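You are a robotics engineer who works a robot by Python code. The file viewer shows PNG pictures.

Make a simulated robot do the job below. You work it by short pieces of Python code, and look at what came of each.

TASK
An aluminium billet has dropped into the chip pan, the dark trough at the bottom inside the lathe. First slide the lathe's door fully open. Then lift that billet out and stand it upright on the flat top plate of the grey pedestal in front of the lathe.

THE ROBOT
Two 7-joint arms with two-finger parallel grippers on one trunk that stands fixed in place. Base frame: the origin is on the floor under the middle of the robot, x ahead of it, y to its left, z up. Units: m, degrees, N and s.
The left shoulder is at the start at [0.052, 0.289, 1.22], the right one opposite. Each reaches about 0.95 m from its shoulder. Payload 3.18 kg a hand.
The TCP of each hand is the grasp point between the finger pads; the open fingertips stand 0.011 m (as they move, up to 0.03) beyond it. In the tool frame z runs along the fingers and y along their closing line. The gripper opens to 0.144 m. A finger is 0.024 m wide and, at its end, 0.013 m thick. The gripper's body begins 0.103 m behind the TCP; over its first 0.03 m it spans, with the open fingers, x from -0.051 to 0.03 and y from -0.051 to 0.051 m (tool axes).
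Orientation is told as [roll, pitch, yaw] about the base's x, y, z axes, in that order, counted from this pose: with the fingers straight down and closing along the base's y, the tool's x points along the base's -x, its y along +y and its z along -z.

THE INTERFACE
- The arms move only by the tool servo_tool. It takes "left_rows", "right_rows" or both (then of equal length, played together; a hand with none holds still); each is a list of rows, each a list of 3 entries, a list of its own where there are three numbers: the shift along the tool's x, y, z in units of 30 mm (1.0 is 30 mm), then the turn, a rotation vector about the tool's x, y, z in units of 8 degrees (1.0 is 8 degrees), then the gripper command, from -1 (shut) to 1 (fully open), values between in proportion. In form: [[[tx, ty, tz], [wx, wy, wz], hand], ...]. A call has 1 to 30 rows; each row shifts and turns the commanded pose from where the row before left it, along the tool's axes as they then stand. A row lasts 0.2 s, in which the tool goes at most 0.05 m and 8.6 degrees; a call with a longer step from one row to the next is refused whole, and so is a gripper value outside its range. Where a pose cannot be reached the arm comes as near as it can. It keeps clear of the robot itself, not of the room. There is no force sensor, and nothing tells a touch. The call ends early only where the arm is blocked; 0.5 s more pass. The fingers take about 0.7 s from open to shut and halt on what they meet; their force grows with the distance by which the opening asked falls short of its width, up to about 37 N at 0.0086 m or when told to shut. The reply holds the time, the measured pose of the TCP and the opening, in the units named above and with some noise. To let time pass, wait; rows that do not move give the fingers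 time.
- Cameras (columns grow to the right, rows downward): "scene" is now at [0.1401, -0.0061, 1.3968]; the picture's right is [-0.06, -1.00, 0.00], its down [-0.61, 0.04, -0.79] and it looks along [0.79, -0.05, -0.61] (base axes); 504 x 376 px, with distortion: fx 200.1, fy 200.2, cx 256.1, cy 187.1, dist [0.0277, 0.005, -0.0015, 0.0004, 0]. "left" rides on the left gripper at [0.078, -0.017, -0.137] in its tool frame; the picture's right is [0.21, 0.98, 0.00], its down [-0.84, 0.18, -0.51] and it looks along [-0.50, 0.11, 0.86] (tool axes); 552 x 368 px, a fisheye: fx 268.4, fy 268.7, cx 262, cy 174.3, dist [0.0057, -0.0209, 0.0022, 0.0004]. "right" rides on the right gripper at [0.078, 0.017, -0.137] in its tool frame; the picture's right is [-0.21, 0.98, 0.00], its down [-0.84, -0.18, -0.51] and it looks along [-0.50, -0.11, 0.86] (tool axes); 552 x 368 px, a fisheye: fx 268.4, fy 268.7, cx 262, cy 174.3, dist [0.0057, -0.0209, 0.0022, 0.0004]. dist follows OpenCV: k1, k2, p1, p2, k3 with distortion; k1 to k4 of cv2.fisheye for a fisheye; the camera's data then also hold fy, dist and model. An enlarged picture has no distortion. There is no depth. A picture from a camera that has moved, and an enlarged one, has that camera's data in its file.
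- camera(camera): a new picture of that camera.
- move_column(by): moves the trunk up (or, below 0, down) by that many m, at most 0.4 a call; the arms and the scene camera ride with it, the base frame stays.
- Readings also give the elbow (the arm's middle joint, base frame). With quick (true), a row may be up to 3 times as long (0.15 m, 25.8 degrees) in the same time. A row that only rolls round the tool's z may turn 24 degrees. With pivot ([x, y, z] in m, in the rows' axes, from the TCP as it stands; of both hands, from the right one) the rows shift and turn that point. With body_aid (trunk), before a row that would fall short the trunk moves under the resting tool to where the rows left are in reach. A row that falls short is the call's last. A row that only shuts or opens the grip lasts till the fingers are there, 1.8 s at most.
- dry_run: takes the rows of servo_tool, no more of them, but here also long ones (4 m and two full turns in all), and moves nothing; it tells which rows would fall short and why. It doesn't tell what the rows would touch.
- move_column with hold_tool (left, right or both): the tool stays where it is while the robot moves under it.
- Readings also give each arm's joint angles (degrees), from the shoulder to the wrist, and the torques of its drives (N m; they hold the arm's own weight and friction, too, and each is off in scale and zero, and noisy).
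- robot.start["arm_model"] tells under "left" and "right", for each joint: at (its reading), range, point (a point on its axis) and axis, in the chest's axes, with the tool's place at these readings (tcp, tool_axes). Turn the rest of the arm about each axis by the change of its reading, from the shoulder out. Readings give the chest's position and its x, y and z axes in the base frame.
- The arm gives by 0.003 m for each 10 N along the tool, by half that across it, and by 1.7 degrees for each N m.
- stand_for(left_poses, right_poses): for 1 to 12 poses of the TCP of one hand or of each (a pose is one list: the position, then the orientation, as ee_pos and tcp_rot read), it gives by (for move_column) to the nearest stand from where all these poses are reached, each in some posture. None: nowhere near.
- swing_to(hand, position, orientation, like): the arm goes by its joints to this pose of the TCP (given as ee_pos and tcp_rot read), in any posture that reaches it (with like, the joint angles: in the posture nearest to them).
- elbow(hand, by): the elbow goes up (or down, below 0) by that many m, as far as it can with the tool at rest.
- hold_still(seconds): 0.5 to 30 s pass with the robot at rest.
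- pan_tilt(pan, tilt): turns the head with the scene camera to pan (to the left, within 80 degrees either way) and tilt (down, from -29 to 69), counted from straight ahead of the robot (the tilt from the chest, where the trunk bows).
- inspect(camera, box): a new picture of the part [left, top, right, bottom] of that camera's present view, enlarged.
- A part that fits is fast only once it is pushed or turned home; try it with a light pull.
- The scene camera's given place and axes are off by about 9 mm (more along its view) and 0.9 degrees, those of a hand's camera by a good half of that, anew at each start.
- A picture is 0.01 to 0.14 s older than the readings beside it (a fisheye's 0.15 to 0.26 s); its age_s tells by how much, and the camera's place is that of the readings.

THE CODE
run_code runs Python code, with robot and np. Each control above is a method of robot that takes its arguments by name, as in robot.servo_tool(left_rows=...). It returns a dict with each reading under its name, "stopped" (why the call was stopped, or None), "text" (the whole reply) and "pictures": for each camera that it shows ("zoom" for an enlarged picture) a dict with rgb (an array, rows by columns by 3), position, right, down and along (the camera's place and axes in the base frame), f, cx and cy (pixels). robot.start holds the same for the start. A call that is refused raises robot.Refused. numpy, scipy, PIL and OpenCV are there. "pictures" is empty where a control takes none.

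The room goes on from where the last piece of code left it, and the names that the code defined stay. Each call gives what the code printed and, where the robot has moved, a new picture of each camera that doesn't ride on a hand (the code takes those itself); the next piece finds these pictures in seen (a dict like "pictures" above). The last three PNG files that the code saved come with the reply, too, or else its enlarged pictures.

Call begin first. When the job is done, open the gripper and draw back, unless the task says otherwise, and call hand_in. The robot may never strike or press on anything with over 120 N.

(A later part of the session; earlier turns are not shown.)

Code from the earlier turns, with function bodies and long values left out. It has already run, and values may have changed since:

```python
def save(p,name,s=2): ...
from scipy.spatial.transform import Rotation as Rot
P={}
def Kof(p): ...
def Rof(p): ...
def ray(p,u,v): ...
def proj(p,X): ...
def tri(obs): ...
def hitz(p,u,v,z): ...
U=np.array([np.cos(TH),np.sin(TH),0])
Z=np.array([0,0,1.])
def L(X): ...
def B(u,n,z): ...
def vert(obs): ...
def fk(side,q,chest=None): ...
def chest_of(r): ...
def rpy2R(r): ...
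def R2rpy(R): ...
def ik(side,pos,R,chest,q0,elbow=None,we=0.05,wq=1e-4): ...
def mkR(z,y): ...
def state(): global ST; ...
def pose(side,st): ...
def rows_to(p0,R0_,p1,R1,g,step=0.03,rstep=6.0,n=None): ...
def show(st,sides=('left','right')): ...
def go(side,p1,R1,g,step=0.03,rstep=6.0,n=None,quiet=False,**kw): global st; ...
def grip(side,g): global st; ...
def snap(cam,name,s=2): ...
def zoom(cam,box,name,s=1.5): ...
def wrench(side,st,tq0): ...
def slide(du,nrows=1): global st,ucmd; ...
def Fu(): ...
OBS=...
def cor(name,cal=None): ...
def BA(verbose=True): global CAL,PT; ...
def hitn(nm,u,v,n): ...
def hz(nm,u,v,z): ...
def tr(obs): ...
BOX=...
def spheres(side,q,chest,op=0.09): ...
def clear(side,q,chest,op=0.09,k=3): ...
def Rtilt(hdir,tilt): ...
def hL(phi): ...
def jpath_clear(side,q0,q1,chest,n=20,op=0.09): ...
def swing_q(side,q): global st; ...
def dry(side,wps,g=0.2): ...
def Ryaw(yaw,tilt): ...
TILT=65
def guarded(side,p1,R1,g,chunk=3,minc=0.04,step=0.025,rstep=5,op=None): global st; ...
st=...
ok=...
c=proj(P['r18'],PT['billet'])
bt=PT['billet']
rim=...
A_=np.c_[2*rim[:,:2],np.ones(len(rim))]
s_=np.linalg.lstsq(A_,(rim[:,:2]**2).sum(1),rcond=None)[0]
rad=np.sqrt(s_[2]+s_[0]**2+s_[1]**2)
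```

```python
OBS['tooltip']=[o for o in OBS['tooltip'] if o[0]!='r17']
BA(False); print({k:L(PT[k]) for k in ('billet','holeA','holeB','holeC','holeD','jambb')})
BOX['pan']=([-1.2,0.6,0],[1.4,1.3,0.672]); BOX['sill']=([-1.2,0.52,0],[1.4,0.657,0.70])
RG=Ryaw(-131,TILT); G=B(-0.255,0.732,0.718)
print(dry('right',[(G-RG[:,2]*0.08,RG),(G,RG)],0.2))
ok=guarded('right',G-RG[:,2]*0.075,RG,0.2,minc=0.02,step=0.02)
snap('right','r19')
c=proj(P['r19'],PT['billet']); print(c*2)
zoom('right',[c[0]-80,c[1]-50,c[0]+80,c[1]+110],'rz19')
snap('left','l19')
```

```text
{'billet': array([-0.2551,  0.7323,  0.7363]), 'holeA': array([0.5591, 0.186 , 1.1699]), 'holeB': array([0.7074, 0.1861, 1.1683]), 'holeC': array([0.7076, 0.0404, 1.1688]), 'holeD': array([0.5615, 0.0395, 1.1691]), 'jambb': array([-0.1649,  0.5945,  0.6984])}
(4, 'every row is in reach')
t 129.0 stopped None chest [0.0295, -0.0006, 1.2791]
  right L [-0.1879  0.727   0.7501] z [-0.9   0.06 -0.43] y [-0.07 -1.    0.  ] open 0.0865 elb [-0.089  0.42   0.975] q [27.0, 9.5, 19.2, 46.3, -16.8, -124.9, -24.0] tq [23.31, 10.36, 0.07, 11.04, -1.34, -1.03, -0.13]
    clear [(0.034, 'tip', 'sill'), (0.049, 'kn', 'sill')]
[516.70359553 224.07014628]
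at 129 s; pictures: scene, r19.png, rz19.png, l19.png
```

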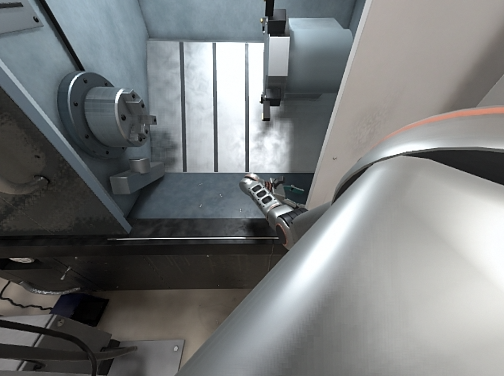

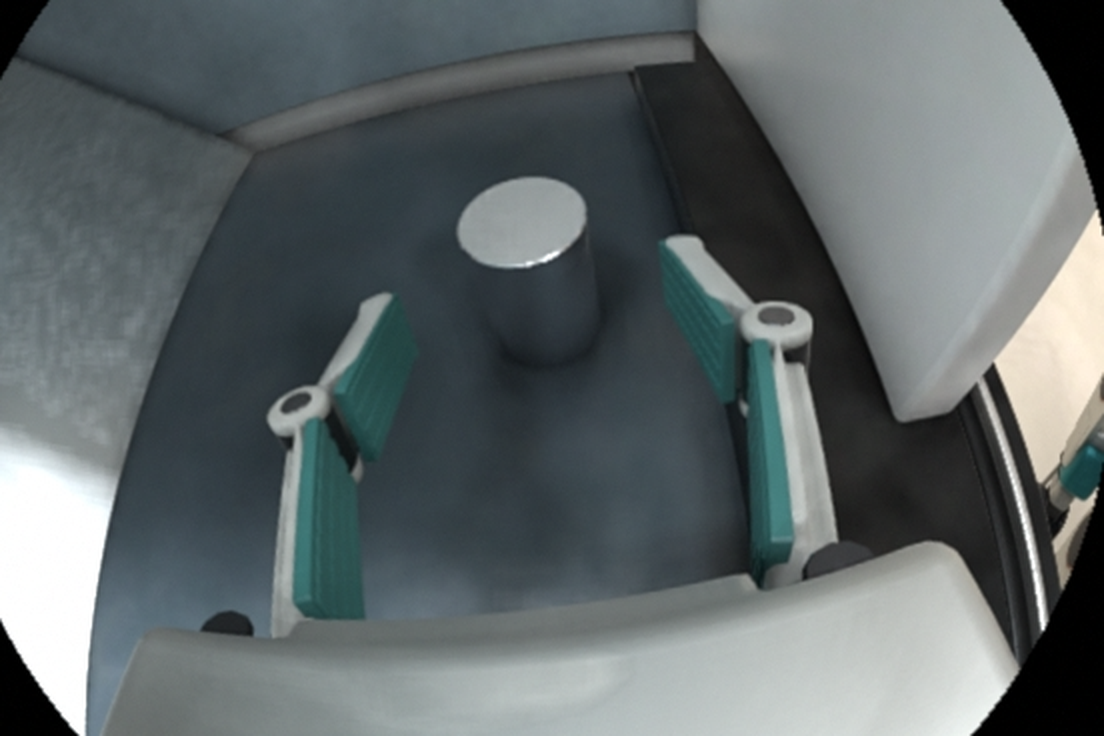

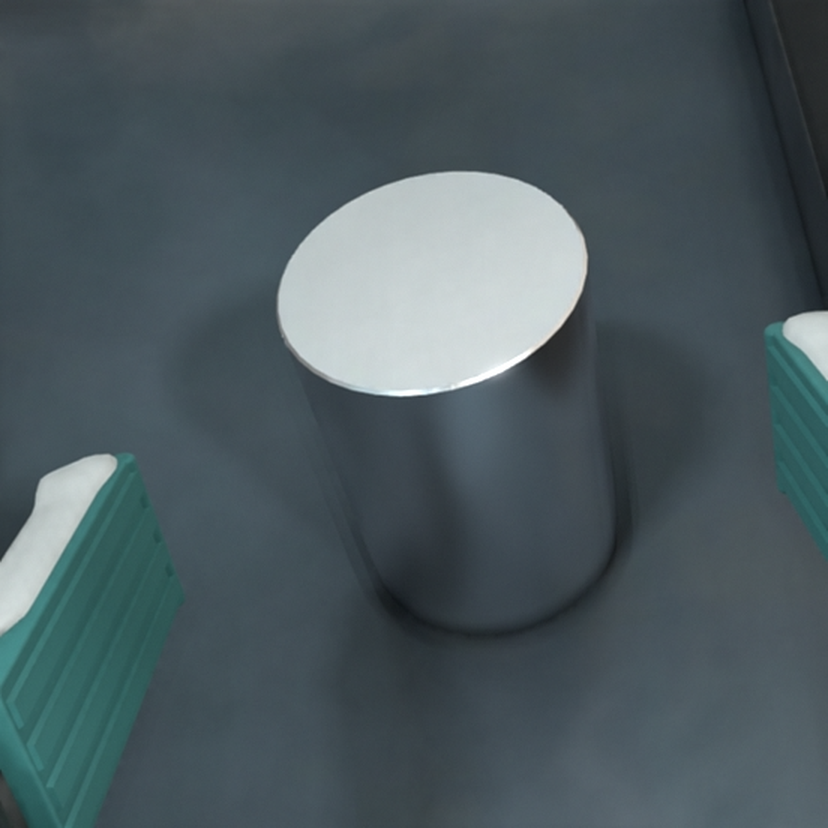

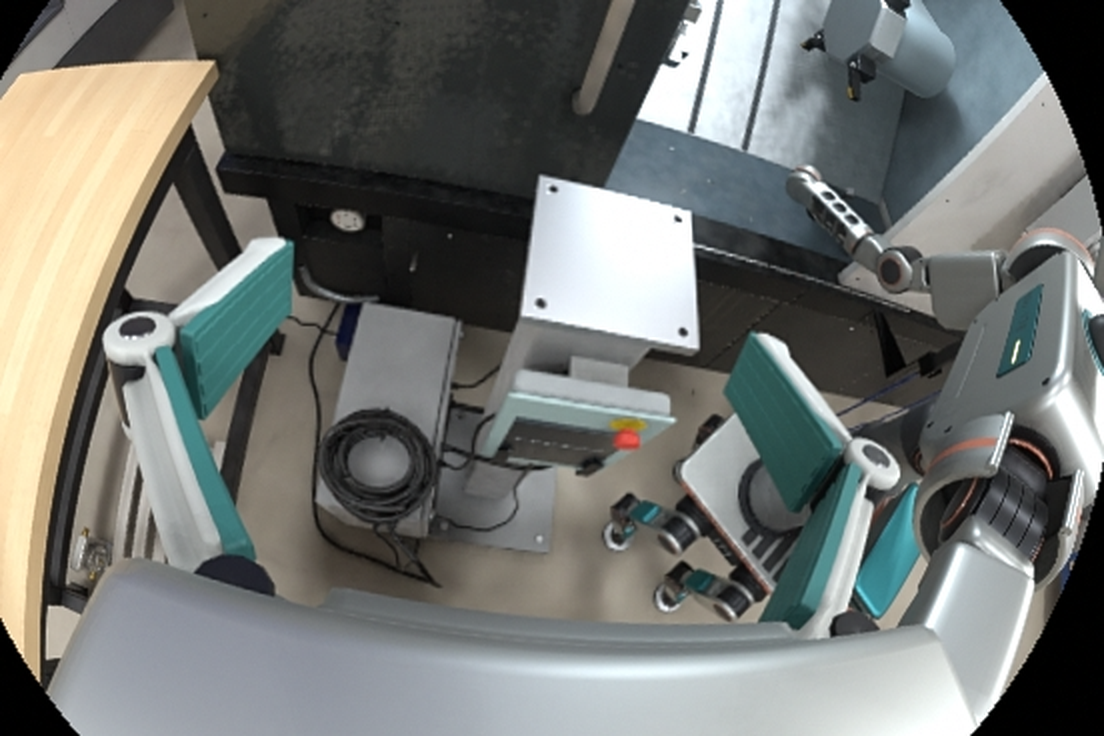

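```python
pt,Rt=pose('right',st)
def tool_hit(nm,u,v,x):
    o,d=ray(cor(nm),u,v); o=Rt.T@(o-pt); d=Rt.T@d; return (o+d*(x-o[0])/d[0]).round(4)
print(tool_hit('rz19',133/1.5,457/1.5,0.012),tool_hit('rz19',766/1.5,331/1.5,0.012))
print(tool_hit('rz19',185/1.5,600/1.5,-0.012),tool_hit('rz19',778/1.5,488/1.5,-0.012))
def rimfit(nm,pts,z,s=1.5):
    rim=np.array([hz(nm,u/s,v/s,z) for u,v in pts]); A_=np.c_[2*rim[:,:2],np.ones(len(rim))]; s_=np.linalg.lstsq(A_,(rim[:,:2]**2).sum(1),rcond=None)[0]; return s_[:2].round(4),round(np.sqrt(s_[2]+s_[0]**2+s_[1]**2),4)
for z in (0.733,0.737,0.741):
    print(z,rimfit('rz19',[(277,310),(588,260),(462,171),(402,396),(320,224),(540,347),(555,198),(315,372)],z),rimfit('rz18',[(295,372),(557,332),(450,262),(400,440),(325,305),(520,402),(530,285),(325,420)],z))
```

```text
[ 0.012  -0.0451  0.0255] [0.012  0.0431 0.0251]
[-0.012  -0.0452  0.0258] [-0.012   0.0431  0.0261]
0.733 (array([-0.259 ,  0.7343]), np.float64(0.0264)) (array([-0.2607,  0.734 ]), np.float64(0.0264))
0.737 (array([-0.2545,  0.7336]), np.float64(0.0257)) (array([-0.2556,  0.7334]), np.float64(0.0259))
0.741 (array([-0.25  ,  0.7328]), np.float64(0.025)) (array([-0.2505,  0.7328]), np.float64(0.0254))
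at 129 s; pictures: none, as the robot has not moved
```

```python
G=B(-0.254,0.7323,0.718)
ok=guarded('right',G-RG[:,2]*0.03,RG,0.15,minc=0.012,step=0.012,chunk=2)
print(clear('right',st['right_joint angles'],chest_of(st),st['right_opening'],7))
if ok: ok=guarded('right',G,RG,0.15,minc=0.004,step=0.008,chunk=2)
print(clear('right',st['right_joint angles'],chest_of(st),st['right_opening'],7))
snap('right','r20')
```

```text
t 130.6 stopped None chest [0.0295, -0.001, 1.2791]
  right L [-0.2254  0.7324  0.7296] z [-0.91  0.06 -0.42] y [-0.07 -1.    0.  ] open 0.0822 elb [-0.109  0.43   0.977] q [26.1, 13.1, 18.4, 41.7, -16.5, -119.7, -24.1] tq [22.36, 12.01, 0.46, 10.95, -1.34, -1.02, -0.18]
    clear [(0.023, 'tip', 'sill'), (0.032, 'kn', 'sill')]
[(0.023, 'tip', 'sill'), (0.032, 'kn', 'sill'), (0.038, 'tip', 'pan'), (0.041, 'body', 'sill'), (0.048, 'fore', 'wall'), (0.055, 'kn', 'pan'), (0.062, 'body', 'pan')]
t 132.5 stopped None chest [0.0294, -0.0009, 1.2791]
  right L [-0.2544  0.7317  0.7183] z [-0.9   0.06 -0.43] y [-0.06 -1.   -0.01] open 0.0822 elb [-0.123  0.431  0.971] q [23.5, 15.0, 18.3, 42.3, -15.8, -116.4, -25.3] tq [21.1, 13.36, 0.95, 11.47, -1.38, -1.0, -0.16]
    clear [(0.016, 'tip', 'sill'), (0.021, 'kn', 'sill')]
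[(0.016, 'tip', 'sill'), (0.021, 'kn', 'sill'), (0.025, 'tip', 'pan'), (0.028, 'fore', 'wall'), (0.03, 'body', 'sill'), (0.043, 'kn', 'pan'), (0.05, 'body', 'pan')]
at 133 s; pictures: scene, r20.png
```

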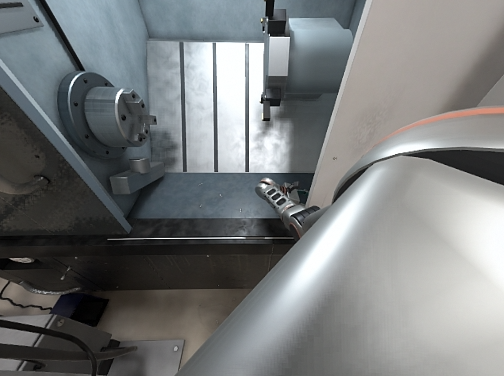

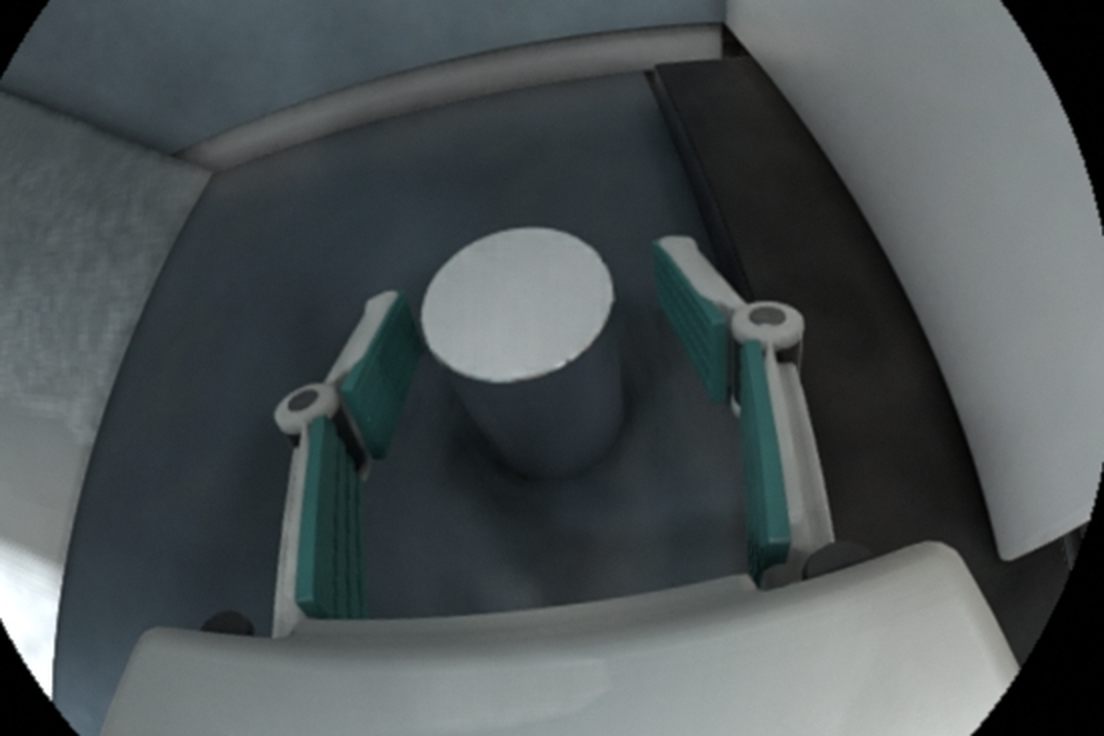

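```python
st=robot.servo_tool(right_rows=[[[0,0,0],[0,0,0],g] for g in (0.05,-0.05,-0.15,-0.22,-0.28,-0.34,-0.4)])
grip('right',-1)
GP,GR=pose('right',st); tq_g=np.array(st['right_joint torques'])
snap('right','r21')
zoom('right',[190,95,350,255],'rz21')
ok=guarded('right',G+np.array([0,0,0.035])+U*0.01,RG,-1,minc=0.004,step=0.01,chunk=4)
zoom('right',[190,95,350,255],'rz22')
```

```text
t 136.3 stopped None chest [0.0294, -0.0009, 1.2791]
  right L [-0.2546  0.7319  0.7184] z [-0.9   0.06 -0.43] y [-0.06 -1.   -0.01] open 0.0497 elb [-0.126  0.43   0.972] q [23.6, 15.0, 18.3, 42.2, -15.7, -116.3, -25.4] tq [21.46, 13.09, 0.83, 10.94, -1.3, -1.05, -0.14]
t 137.7 stopped None chest [0.0296, -0.0013, 1.279]
  right L [-0.2432  0.7307  0.7525] z [-0.91  0.06 -0.42] y [-0.06 -1.    0.  ] open 0.0497 elb [-0.124  0.414  0.963] q [21.7, 12.8, 20.6, 52.6, -15.4, -123.0, -28.7] tq [23.52, 14.88, 0.76, 12.66, -2.39, -1.91, -0.12]
    clear [(0.037, 'fore', 'wall'), (0.05, 'tip', 'sill')]
at 138 s; pictures: scene, r21.png, rz21.png, rz22.png
```

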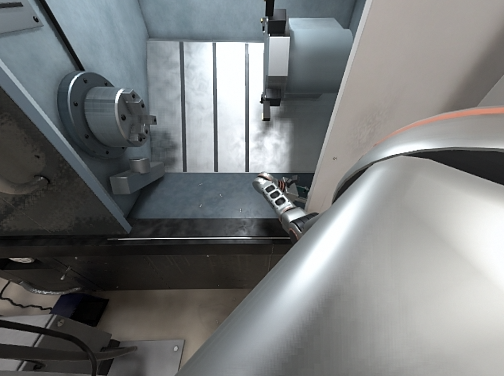

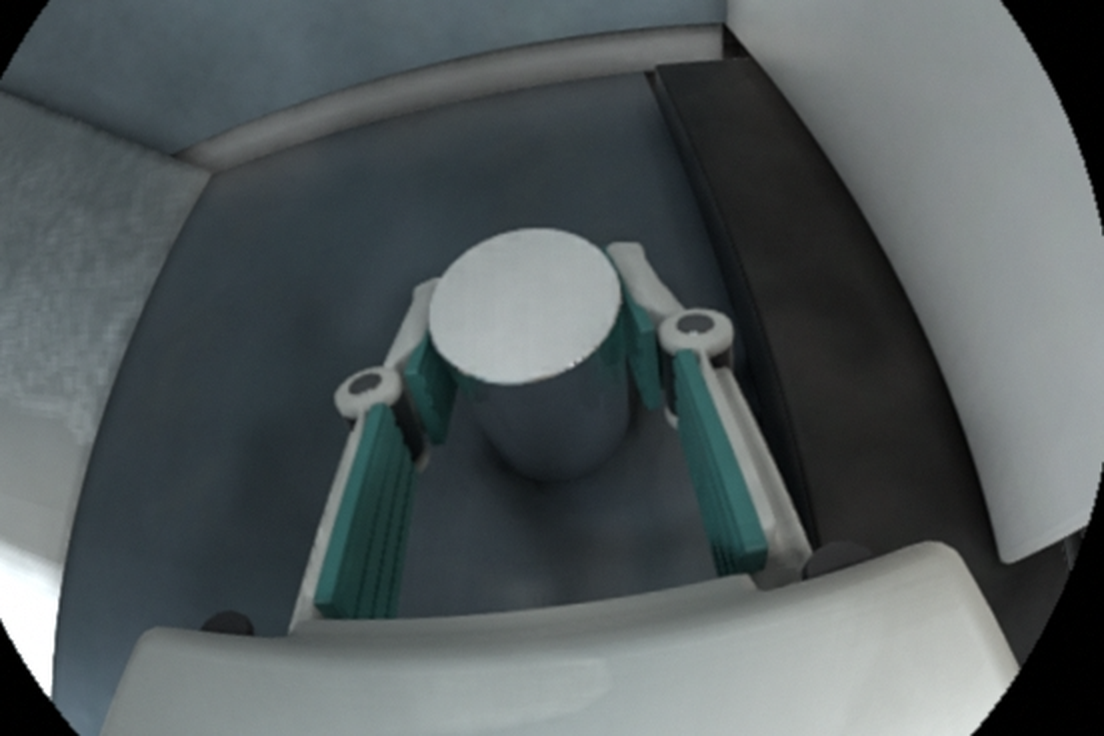

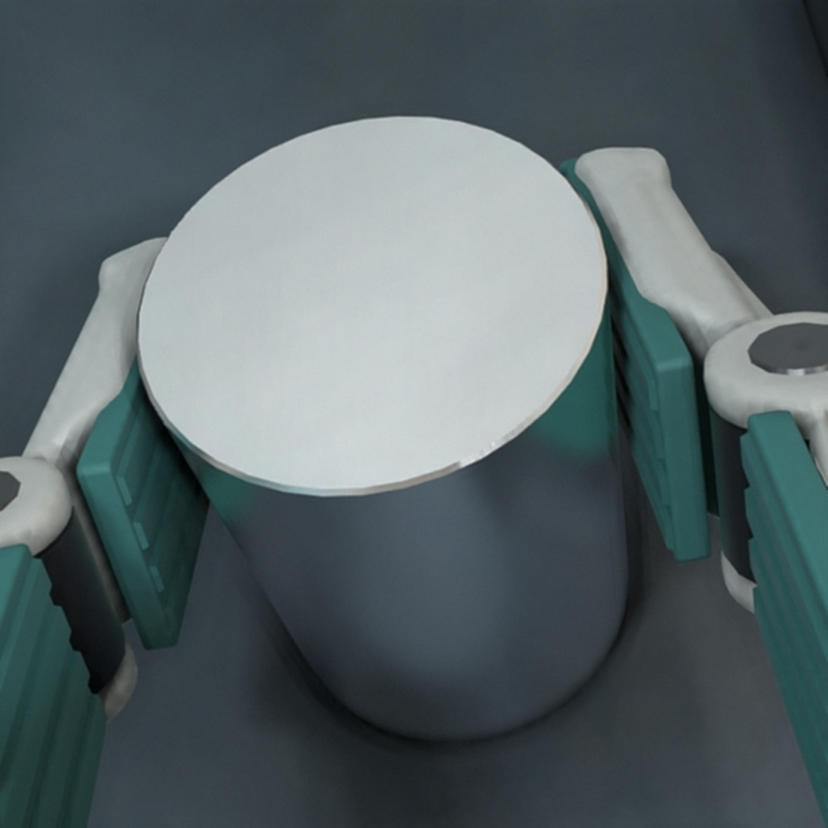

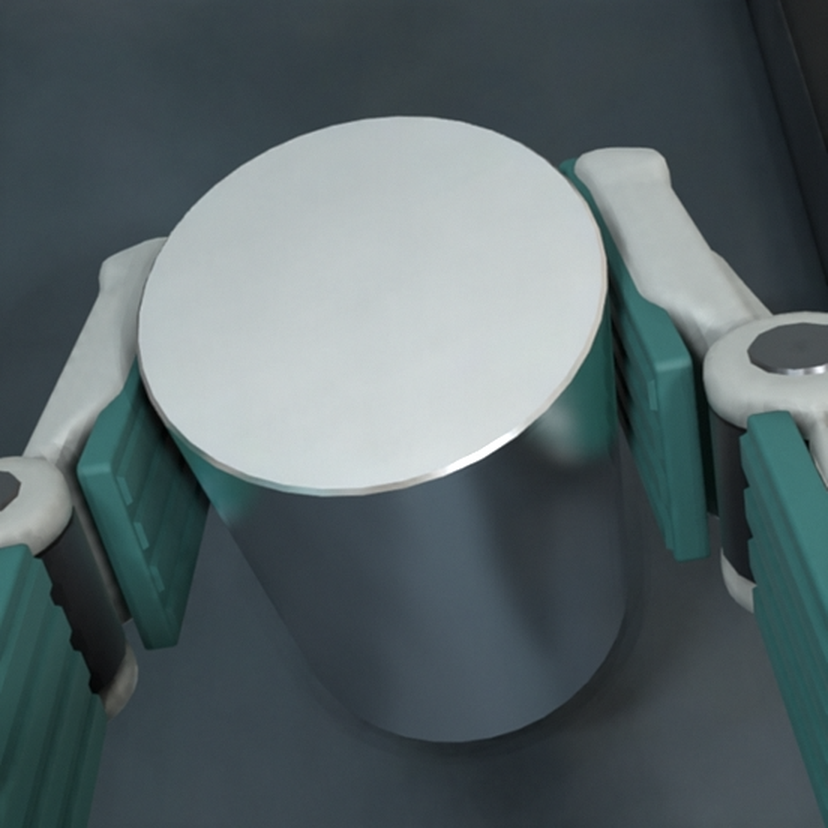

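```python
ok=guarded('right',B(-0.08,0.725,0.82),Ryaw(-128,TILT),-1,minc=0.03,step=0.02)
if ok: ok=guarded('right',B(0.04,0.72,0.88),Ryaw(-100,TILT),-1,minc=0.05,step=0.02,rstep=4)
if ok: ok=guarded('right',B(0.19,0.68,0.97),Ryaw(-58,TILT),-1,minc=0.05,step=0.02,rstep=4)
snap('right','r23')
```

```text
t 141.1 stopped None chest [0.03, -0.0012, 1.2787]
  right L [-0.0811  0.7271  0.8214] z [-0.9   0.1  -0.42] y [-0.11 -0.99  0.01] open 0.0497 elb [-0.019  0.416  0.999] q [34.8, 1.3, 19.2, 49.7, -18.9, -137.4, -21.9] tq [30.51, 6.03, -0.89, 12.81, -2.37, -1.96, -0.12]
    clear [(0.091, 'cam', 'turret'), (0.108, 'tip', 'wall')]
t 144.3 stopped None chest [0.0302, -0.0011, 1.2787]
  right L [0.0399 0.7179 0.8795] z [-0.75  0.52 -0.42] y [-0.57 -0.82  0.  ] open 0.0497 elb [-0.023  0.365  0.968] q [26.7, -2.6, -2.4, 71.5, -18.5, -133.2, -43.1] tq [29.32, -0.53, -0.13, 14.32, -2.52, -1.62, -0.16]
    clear [(0.122, 'cam', 'turret'), (0.128, 'wrist', 'chuck')]
t 148.4 stopped None chest [0.0309, -0.0001, 1.2804]
  right L [0.1918 0.6825 0.97  ] z [-0.21  0.88 -0.42] y [-0.97 -0.23  0.  ] open 0.0497 elb [-0.06   0.37   0.961] q [23.8, 4.7, -27.2, 96.8, -7.7, -123.4, -70.9] tq [27.28, -1.89, 2.42, 13.55, -2.33, -0.59, -0.12]
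    clear [(0.134, 'body', 'chuck'), (0.134, 'kn', 'chuck')]
at 148 s; pictures: scene, r23.png
```

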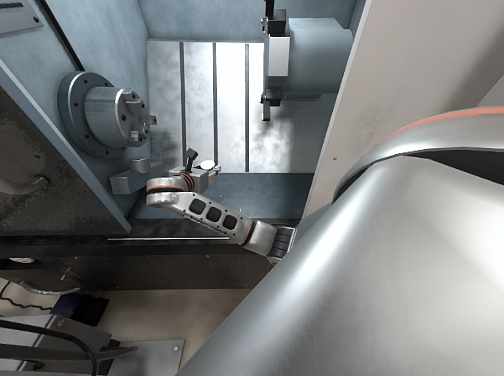

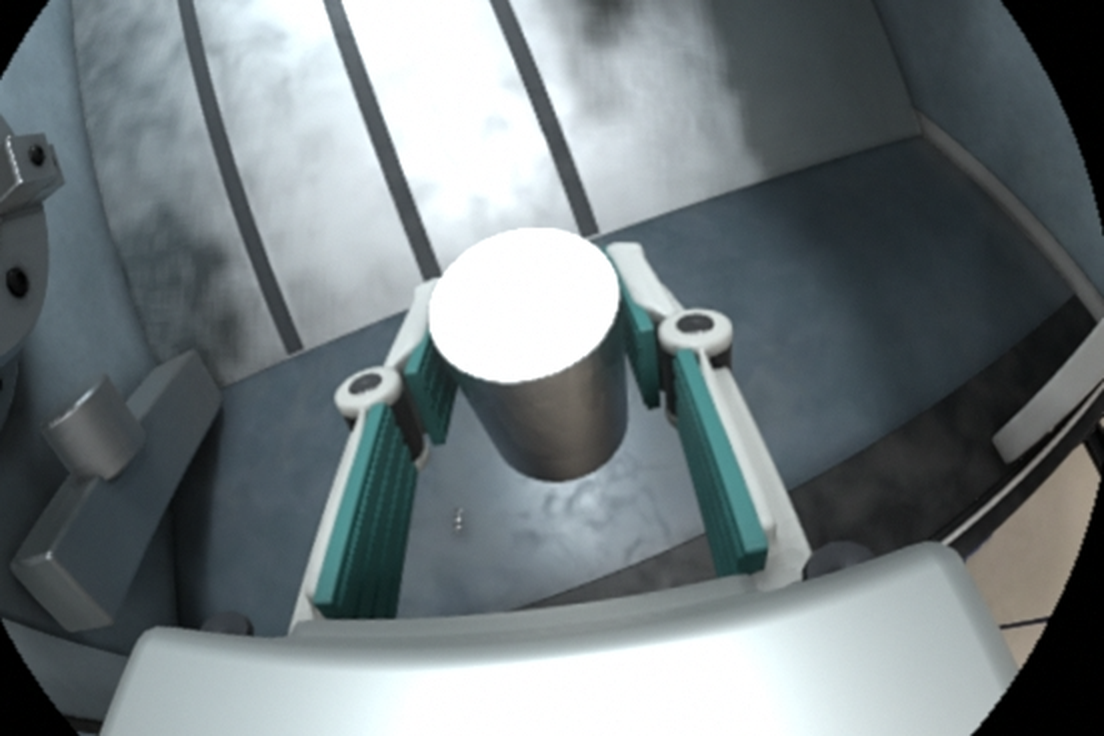

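```python
robot.pan_tilt(pan=15,tilt=30)
ok=guarded('right',B(0.33,0.58,1.10),Ryaw(-25,TILT),-1,minc=0.05,step=0.02,rstep=4)
if ok: ok=guarded('right',B(0.45,0.42,1.27),Ryaw(5,TILT),-1,minc=0.05,step=0.02,rstep=4)
print(dry('right',[(B(0.55,0.24,1.29),Ryaw(42,TILT)),(B(0.63,0.115,1.27),Ryaw(57,TILT)),(B(0.63,0.115,1.212),Ryaw(57,TILT))],-1))
snap('left','l24')
```

```text
t 154.3 stopped None chest [0.0309, 0.0, 1.2805]
  right L [0.3278 0.5774 1.1009] z [ 0.31  0.85 -0.42] y [-0.94  0.34  0.  ] open 0.0497 elb [-0.005  0.38   0.988] q [32.7, 0.3, -37.0, 111.8, 7.0, -123.7, -92.8] tq [27.91, -6.89, 3.22, 12.27, -1.74, 0.18, -0.16]
    clear [(0.111, 'tip', 'chuck'), (0.152, 'kn', 'chuck')]
t 159.4 stopped None chest [0.0299, 0.001, 1.2817]
  right L [0.4506 0.4189 1.2687] z [ 0.69  0.58 -0.42] y [-0.65  0.76 -0.01] open 0.0497 elb [0.106 0.413 1.122] q [59.8, -8.0, -45.6, 109.1, 46.1, -137.9, -86.3] tq [30.83, -7.56, 5.57, 7.92, -1.56, -0.07, -0.17]
    clear [(0.139, 'tip', 'door'), (0.151, 'tip', 'handle')]
(6, 'every row is in reach')
at 159 s; pictures: scene, l24.png
```

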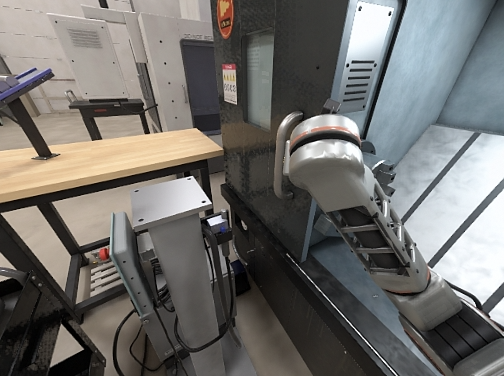

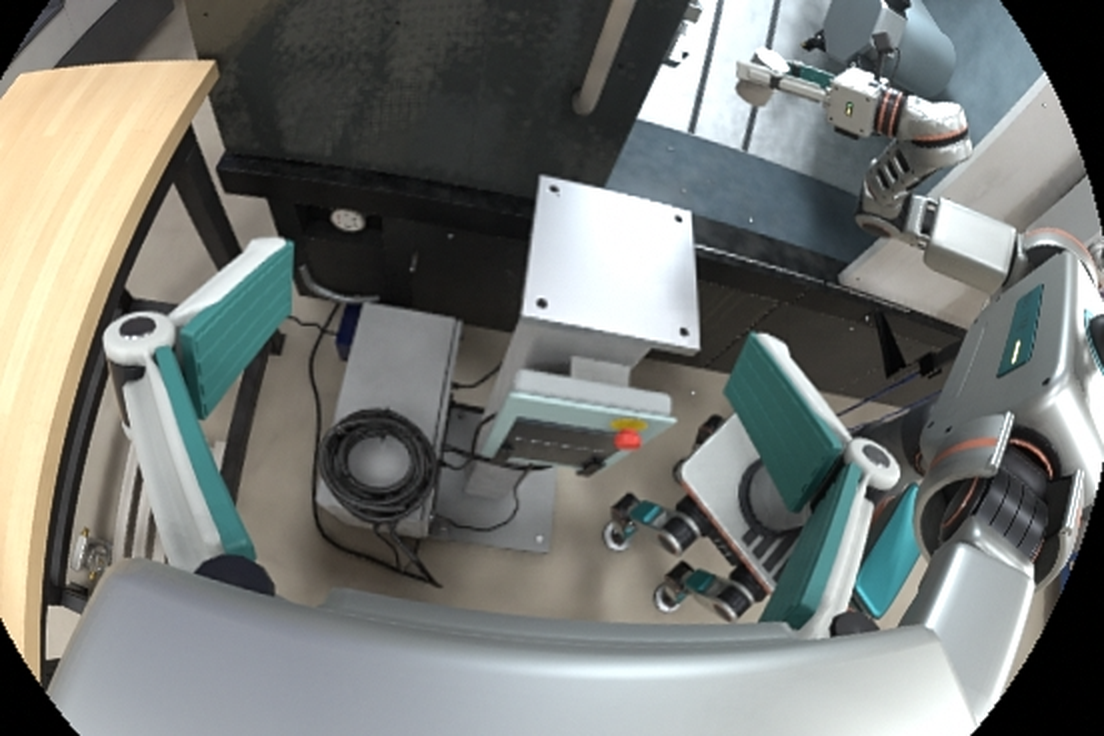

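```python
st=robot.elbow(hand='right',by=0.13); show(st,('right',))
RP=Rot.from_euler('z',57+131,degrees=True).as_matrix()@GR
print('tilt diff',np.degrees(Rot.from_matrix(RP@Ryaw(57,TILT).T).as_rotvec()))
ok=guarded('right',B(0.55,0.24,1.29),Ryaw(42,TILT),-1,minc=0.05,step=0.02,rstep=4)
if ok: ok=guarded('right',B(0.631,0.114,1.268),RP,-1,minc=0.04,step=0.02,rstep=4)
snap('right','r25'); zoom('right',[190,95,350,255],'rz25'); zoom('left',[240,55,380,195],'lz25')
```

```text
t 160.9 stopped None chest [0.0297, -0.0003, 1.2766]
  right L [0.4511 0.4189 1.2693] z [ 0.69  0.58 -0.42] y [-0.65  0.76 -0.01] open 0.0497 elb [0.072 0.509 1.252] q [84.2, 7.6, -68.5, 108.9, 70.2, -130.2, -60.1] tq [32.41, -0.8, 9.44, 2.2, -2.34, -0.91, -0.16]
tilt diff [-0.06329082  0.44898018 -0.07583638]
t 165.4 stopped None chest [0.0298, -0.0002, 1.2766]
  right L [0.549  0.2402 1.2892] z [ 0.9   0.06 -0.42] y [-0.06  1.    0.01] open 0.0497 elb [0.117 0.461 1.266] q [86.6, -2.9, -67.8, 98.4, 62.0, -88.5, -99.3] tq [30.93, -0.82, 10.13, 2.41, -2.18, 0.44, -0.12]
    clear [(0.096, 'tip', 'ped'), (0.115, 'kn', 'ped')]
t 168.4 stopped None chest [0.0313, 0.0008, 1.284]
  right L [0.6306 0.115  1.2693] z [ 0.89 -0.19 -0.42] y [ 0.2   0.98 -0.01] open 0.0497 elb [0.17  0.382 1.296] q [90.7, -17.4, -75.4, 76.1, 61.6, -61.5, -117.2] tq [30.9, 0.88, 10.06, 2.07, -1.43, 0.98, -0.14]
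    clear [(0.075, 'tip', 'ped'), (0.09, 'tip', 'pendant')]
at 168 s; pictures: scene, r25.png, rz25.png, lz25.png
```

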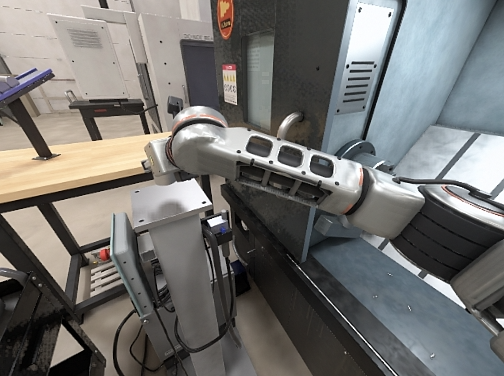

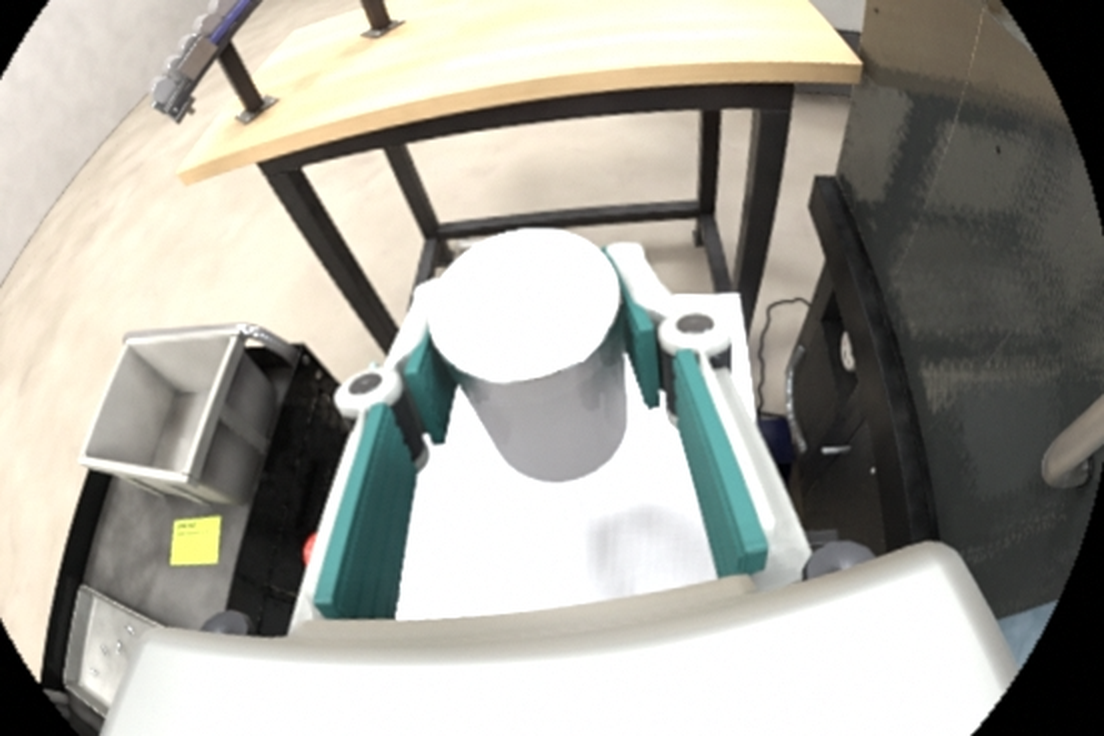

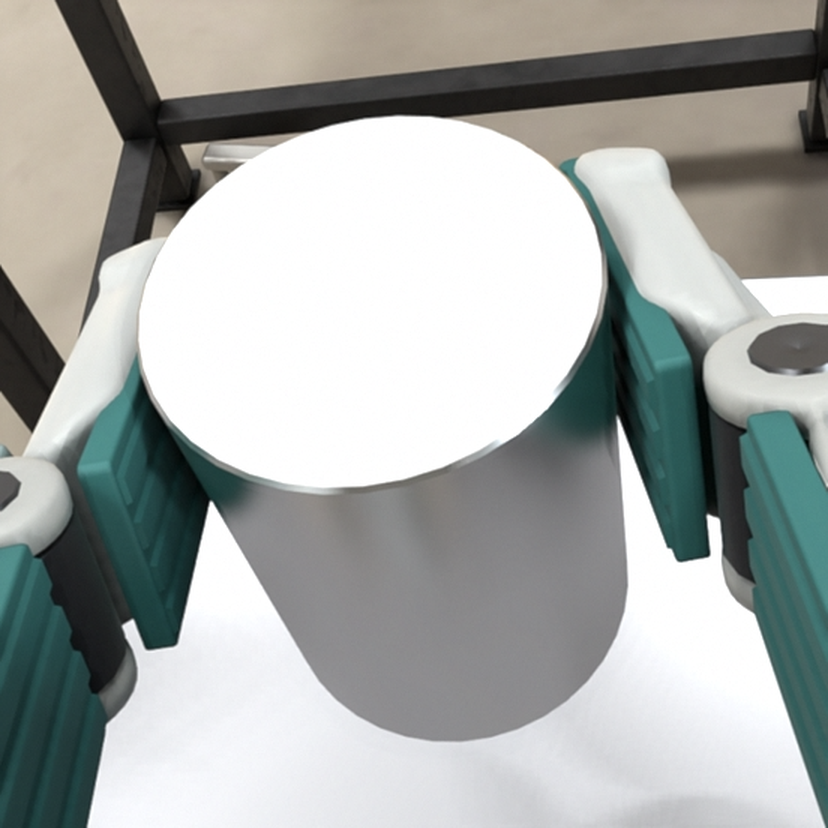

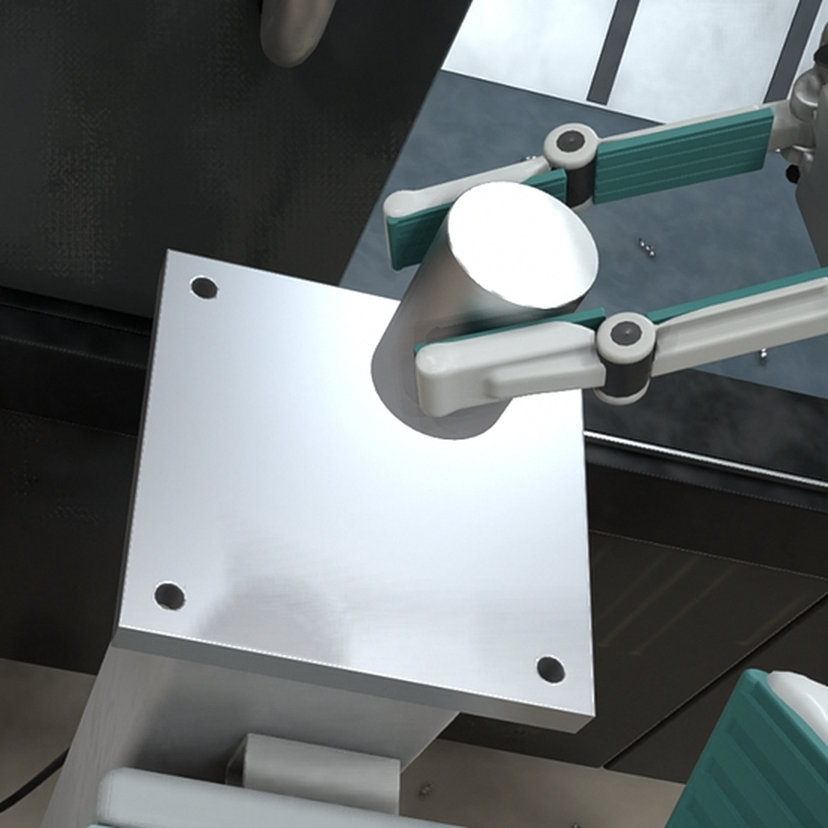

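```python
ok=guarded('right',B(0.631,0.114,1.230),RP,-1,minc=0.01,step=0.01,chunk=4)
st=robot.hold_still(seconds=0.5)
tq1=np.array(st['right_joint torques']); zc=st['right_ee_pos'][2]
for i in range(10):
    st=robot.servo_tool(right_rows=[[(RP.T@np.array([0,0,-0.002])/0.03).tolist(),[0,0,0],-1.0]]); zc-=0.002
    F=wrench('right',st,tq1); dt=np.array(st['right_joint torques'])-tq1
    print(round(zc,4),L(st['right_ee_pos']),F.round(1),dt.round(2),st['stopped'])
    if F[2]<-6 or st['stopped']: break
zoom('left',[240,55,380,195],'lz26'); zoom('right',[190,95,350,255],'rz26')
```

```text
t 169.7 stopped None chest [0.0302, 0.0001, 1.2741]
  right L [0.6324 0.1123 1.2304] z [ 0.88 -0.19 -0.43] y [ 0.2   0.98 -0.01] open 0.0497 elb [0.164 0.387 1.284] q [90.2, -16.8, -79.9, 76.6, 59.2, -58.0, -114.4] tq [30.46, -1.09, 10.08, 1.54, -1.58, 0.99, -0.16]
    clear [(0.035, 'tip', 'ped'), (0.053, 'kn', 'ped')]
1.2284 [0.6319 0.1134 1.229 ] [1.8 3.5 1. ] [ 1.33 -0.67  0.05 -0.58  0.15  0.02 -0.03] None
1.2264 [0.6318 0.1109 1.2255] [-0.4 -1.3  0.2] [ 0.13  0.4   0.02  0.02 -0.04 -0.13  0.01] None
1.2244 [0.6302 0.1121 1.2233] [-1.1 -2.   0.3] [ 0.3   0.31 -0.17  0.34 -0.06  0.07  0.02] None
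1.2224 [0.6309 0.1126 1.2232] [-0.6  0.   1.4] [ 1.45 -0.63  0.03  0.33 -0.02 -0.13  0.04] None
1.2204 [0.6302 0.1142 1.2195] [-0.7 -1.1  0.6] [ 0.45 -0.02  0.08  0.19  0.12 -0.13  0.  ] None
1.2184 [0.631  0.1142 1.2194] [-0.7  0.3 -0.7] [-0.22 -0.7  -0.46  0.39  0.12 -0.08  0.03] None
1.2164 [0.6308 0.1141 1.2193] [ 0.1  1.9 -6.9] [-4.   -0.77 -2.49 -0.26  1.16 -0.51  0.15] None
at 174 s; pictures: scene, lz26.png, rz26.png
```

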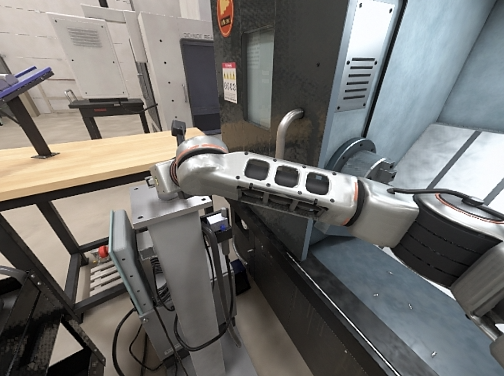

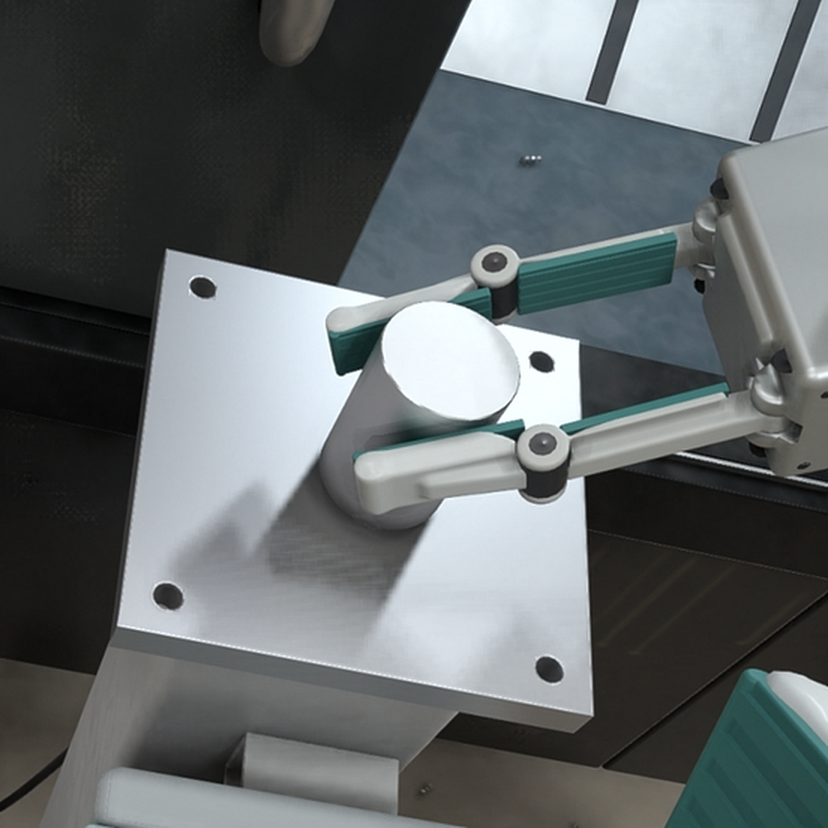

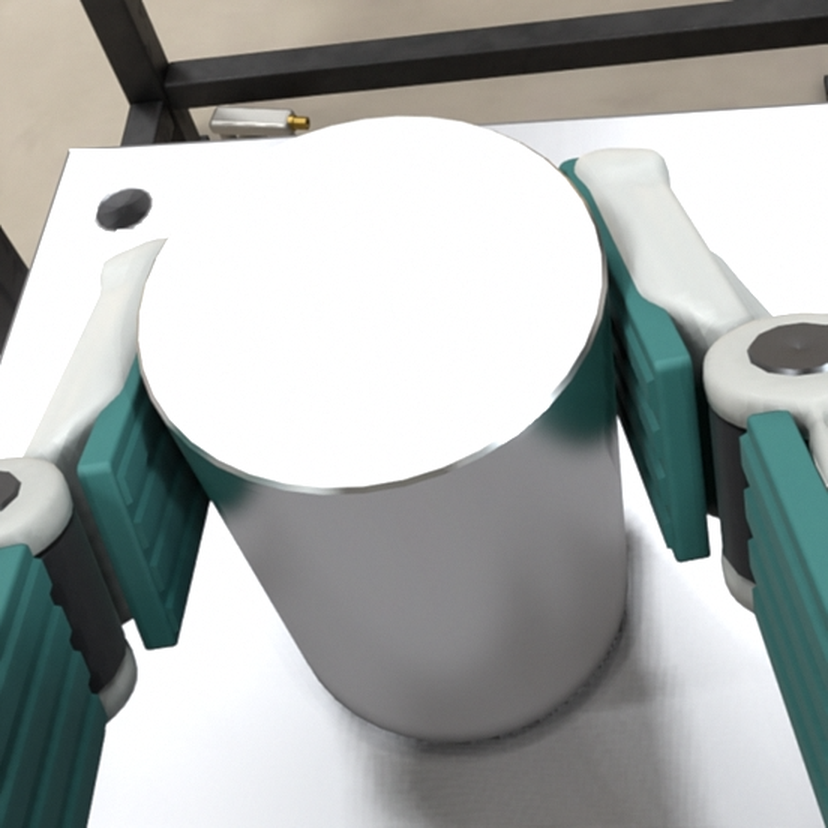

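```python
st=robot.servo_tool(right_rows=[[[0,0,0],[0,0,0],g] for g in (-0.4,-0.35,-0.3,-0.25,-0.2,-0.1,0.1,0.3,0.5,0.5,0.5)]); show(st,('right',))
snap('right','r27')
p0,R_=pose('right',st)
ok=guarded('right',p0-RP[:,2]*0.10+Z*0.02,RP,0.5,minc=0.005,step=0.012,chunk=5)
if ok: ok=guarded('right',B(0.44,0.26,1.33),Ryaw(35,TILT),1.0,minc=0.03,step=0.02)
snap('right','r28'); zoom('left',[240,55,380,195],'lz28')
```

```text
t 178.0 stopped None chest [0.03, 0.0002, 1.2741]
  right L [0.6301 0.1125 1.2163] z [ 0.88 -0.19 -0.43] y [ 0.2   0.98 -0.01] open 0.1081 elb [0.165 0.387 1.271] q [89.0, -16.5, -81.0, 77.2, 57.5, -57.4, -113.8] tq [28.49, -0.92, 8.9, 1.6, -0.96, 0.52, -0.12]
t 180.9 stopped None chest [0.0299, 0.0001, 1.2741]
  right L [0.5423 0.1312 1.2777] z [ 0.88 -0.19 -0.43] y [ 0.2   0.98 -0.01] open 0.1081 elb [0.127 0.445 1.312] q [94.8, -5.7, -76.6, 98.0, 65.3, -70.1, -103.2] tq [27.73, 1.68, 9.35, -0.4, -1.07, 0.23, -0.17]
    clear [(0.083, 'tip', 'ped'), (0.091, 'tip', 'pendant')]
t 184.3 stopped None chest [0.0301, 0.0001, 1.2741]
  right L [0.4383 0.2594 1.3308] z [ 0.89  0.17 -0.42] y [-0.18  0.98  0.  ] open 0.144 elb [0.05  0.511 1.385] q [106.4, 9.8, -75.9, 117.4, 78.0, -96.6, -72.9] tq [26.26, 1.61, 8.25, -4.22, -1.43, -0.4, -0.13]
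    clear [(0.13, 'up', 'wall'), (0.154, 'tip', 'ped')]
at 184 s; pictures: scene, r27.png, r28.png, lz28.png
```

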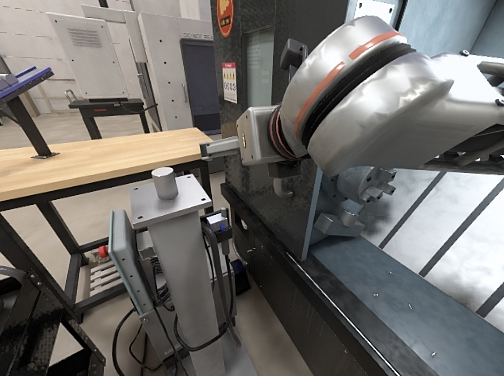

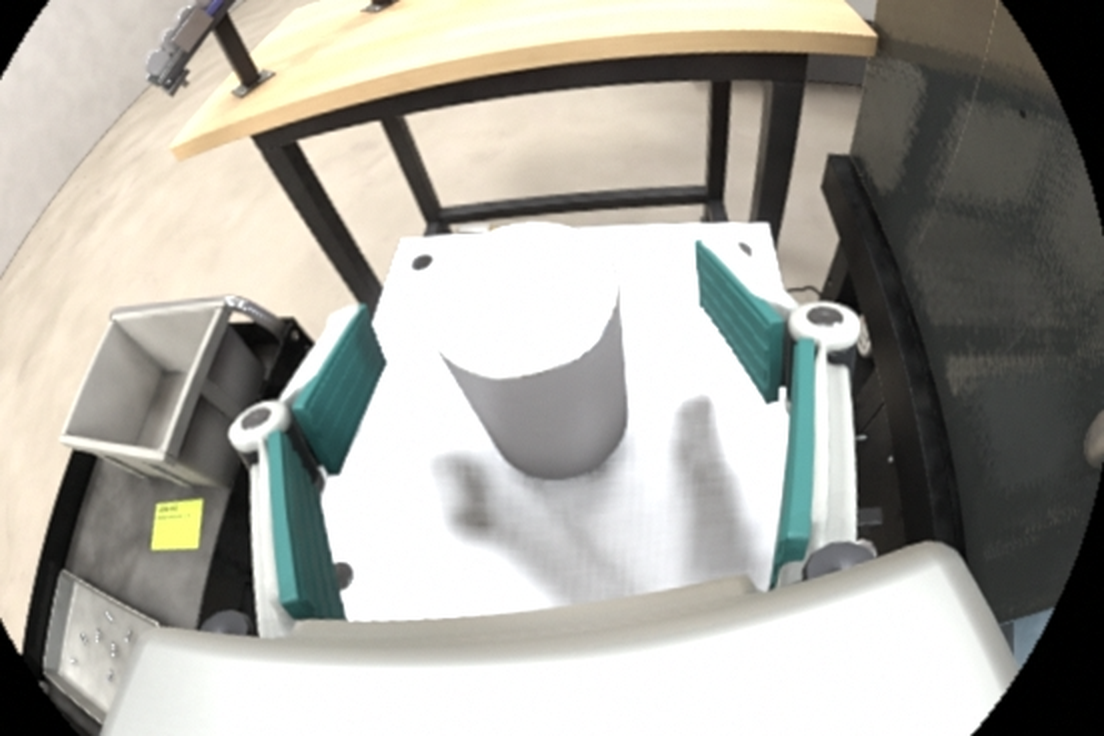

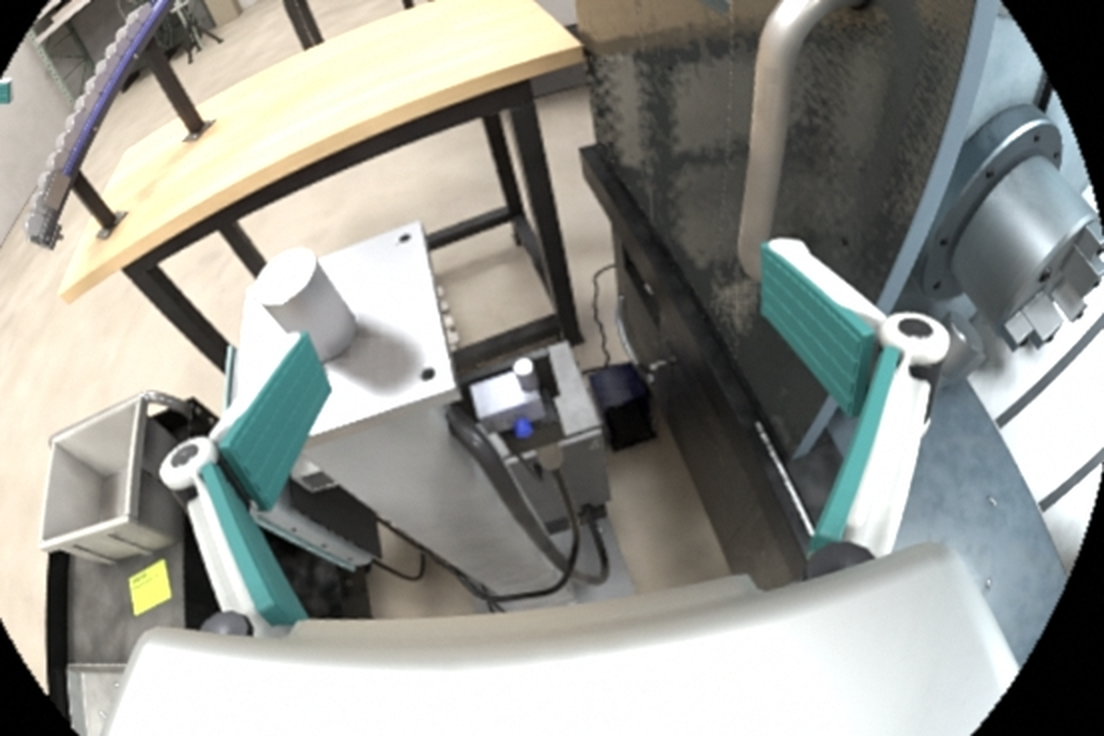

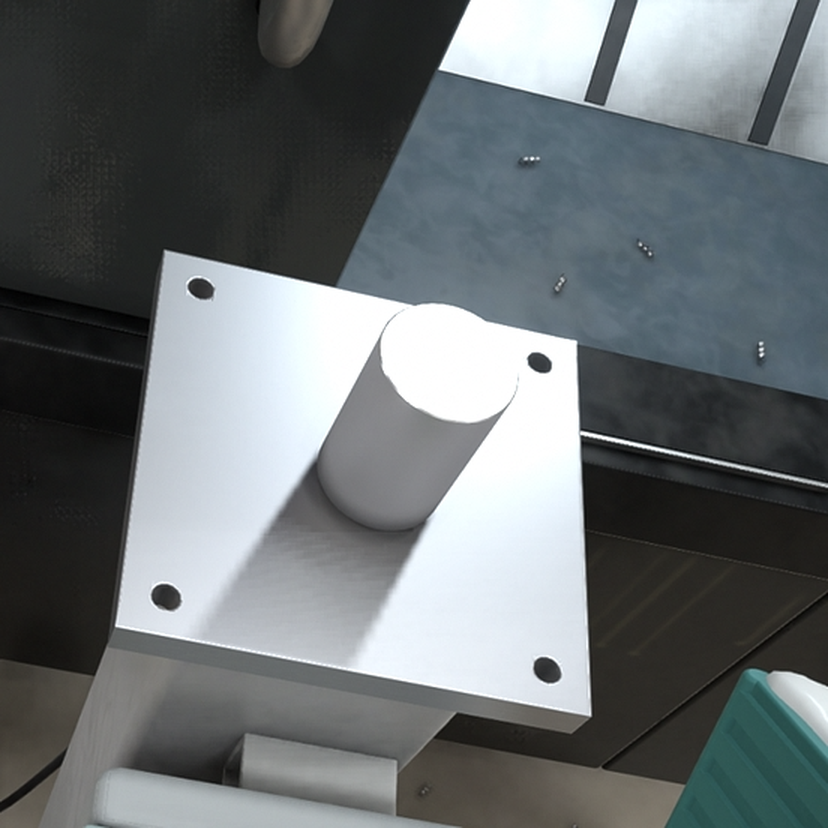

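```python
st=robot.hold_still(seconds=3)
x,res=vert([(cor('r28'),764/2,170/2),(cor('lz28'),297/1.5,10/1.5),(cor('r15'),990/2,190/2)]); print('handle now',L([*x,0]),res)
x,res=vert([(cor('l7'),560/2,250/2),(cor('l8'),150/2,250/2)]); print('handle at release',L([*x,0]))
snap('scene','s29',2.5); snap('left','l29')
```

```text
handle now [0.6517 0.4964 0.    ] [ 0.00169847  0.00071786 -0.00213881]
handle at release [0.6511 0.4992 0.    ]
at 187 s; pictures: scene, s29.png, l29.png
```

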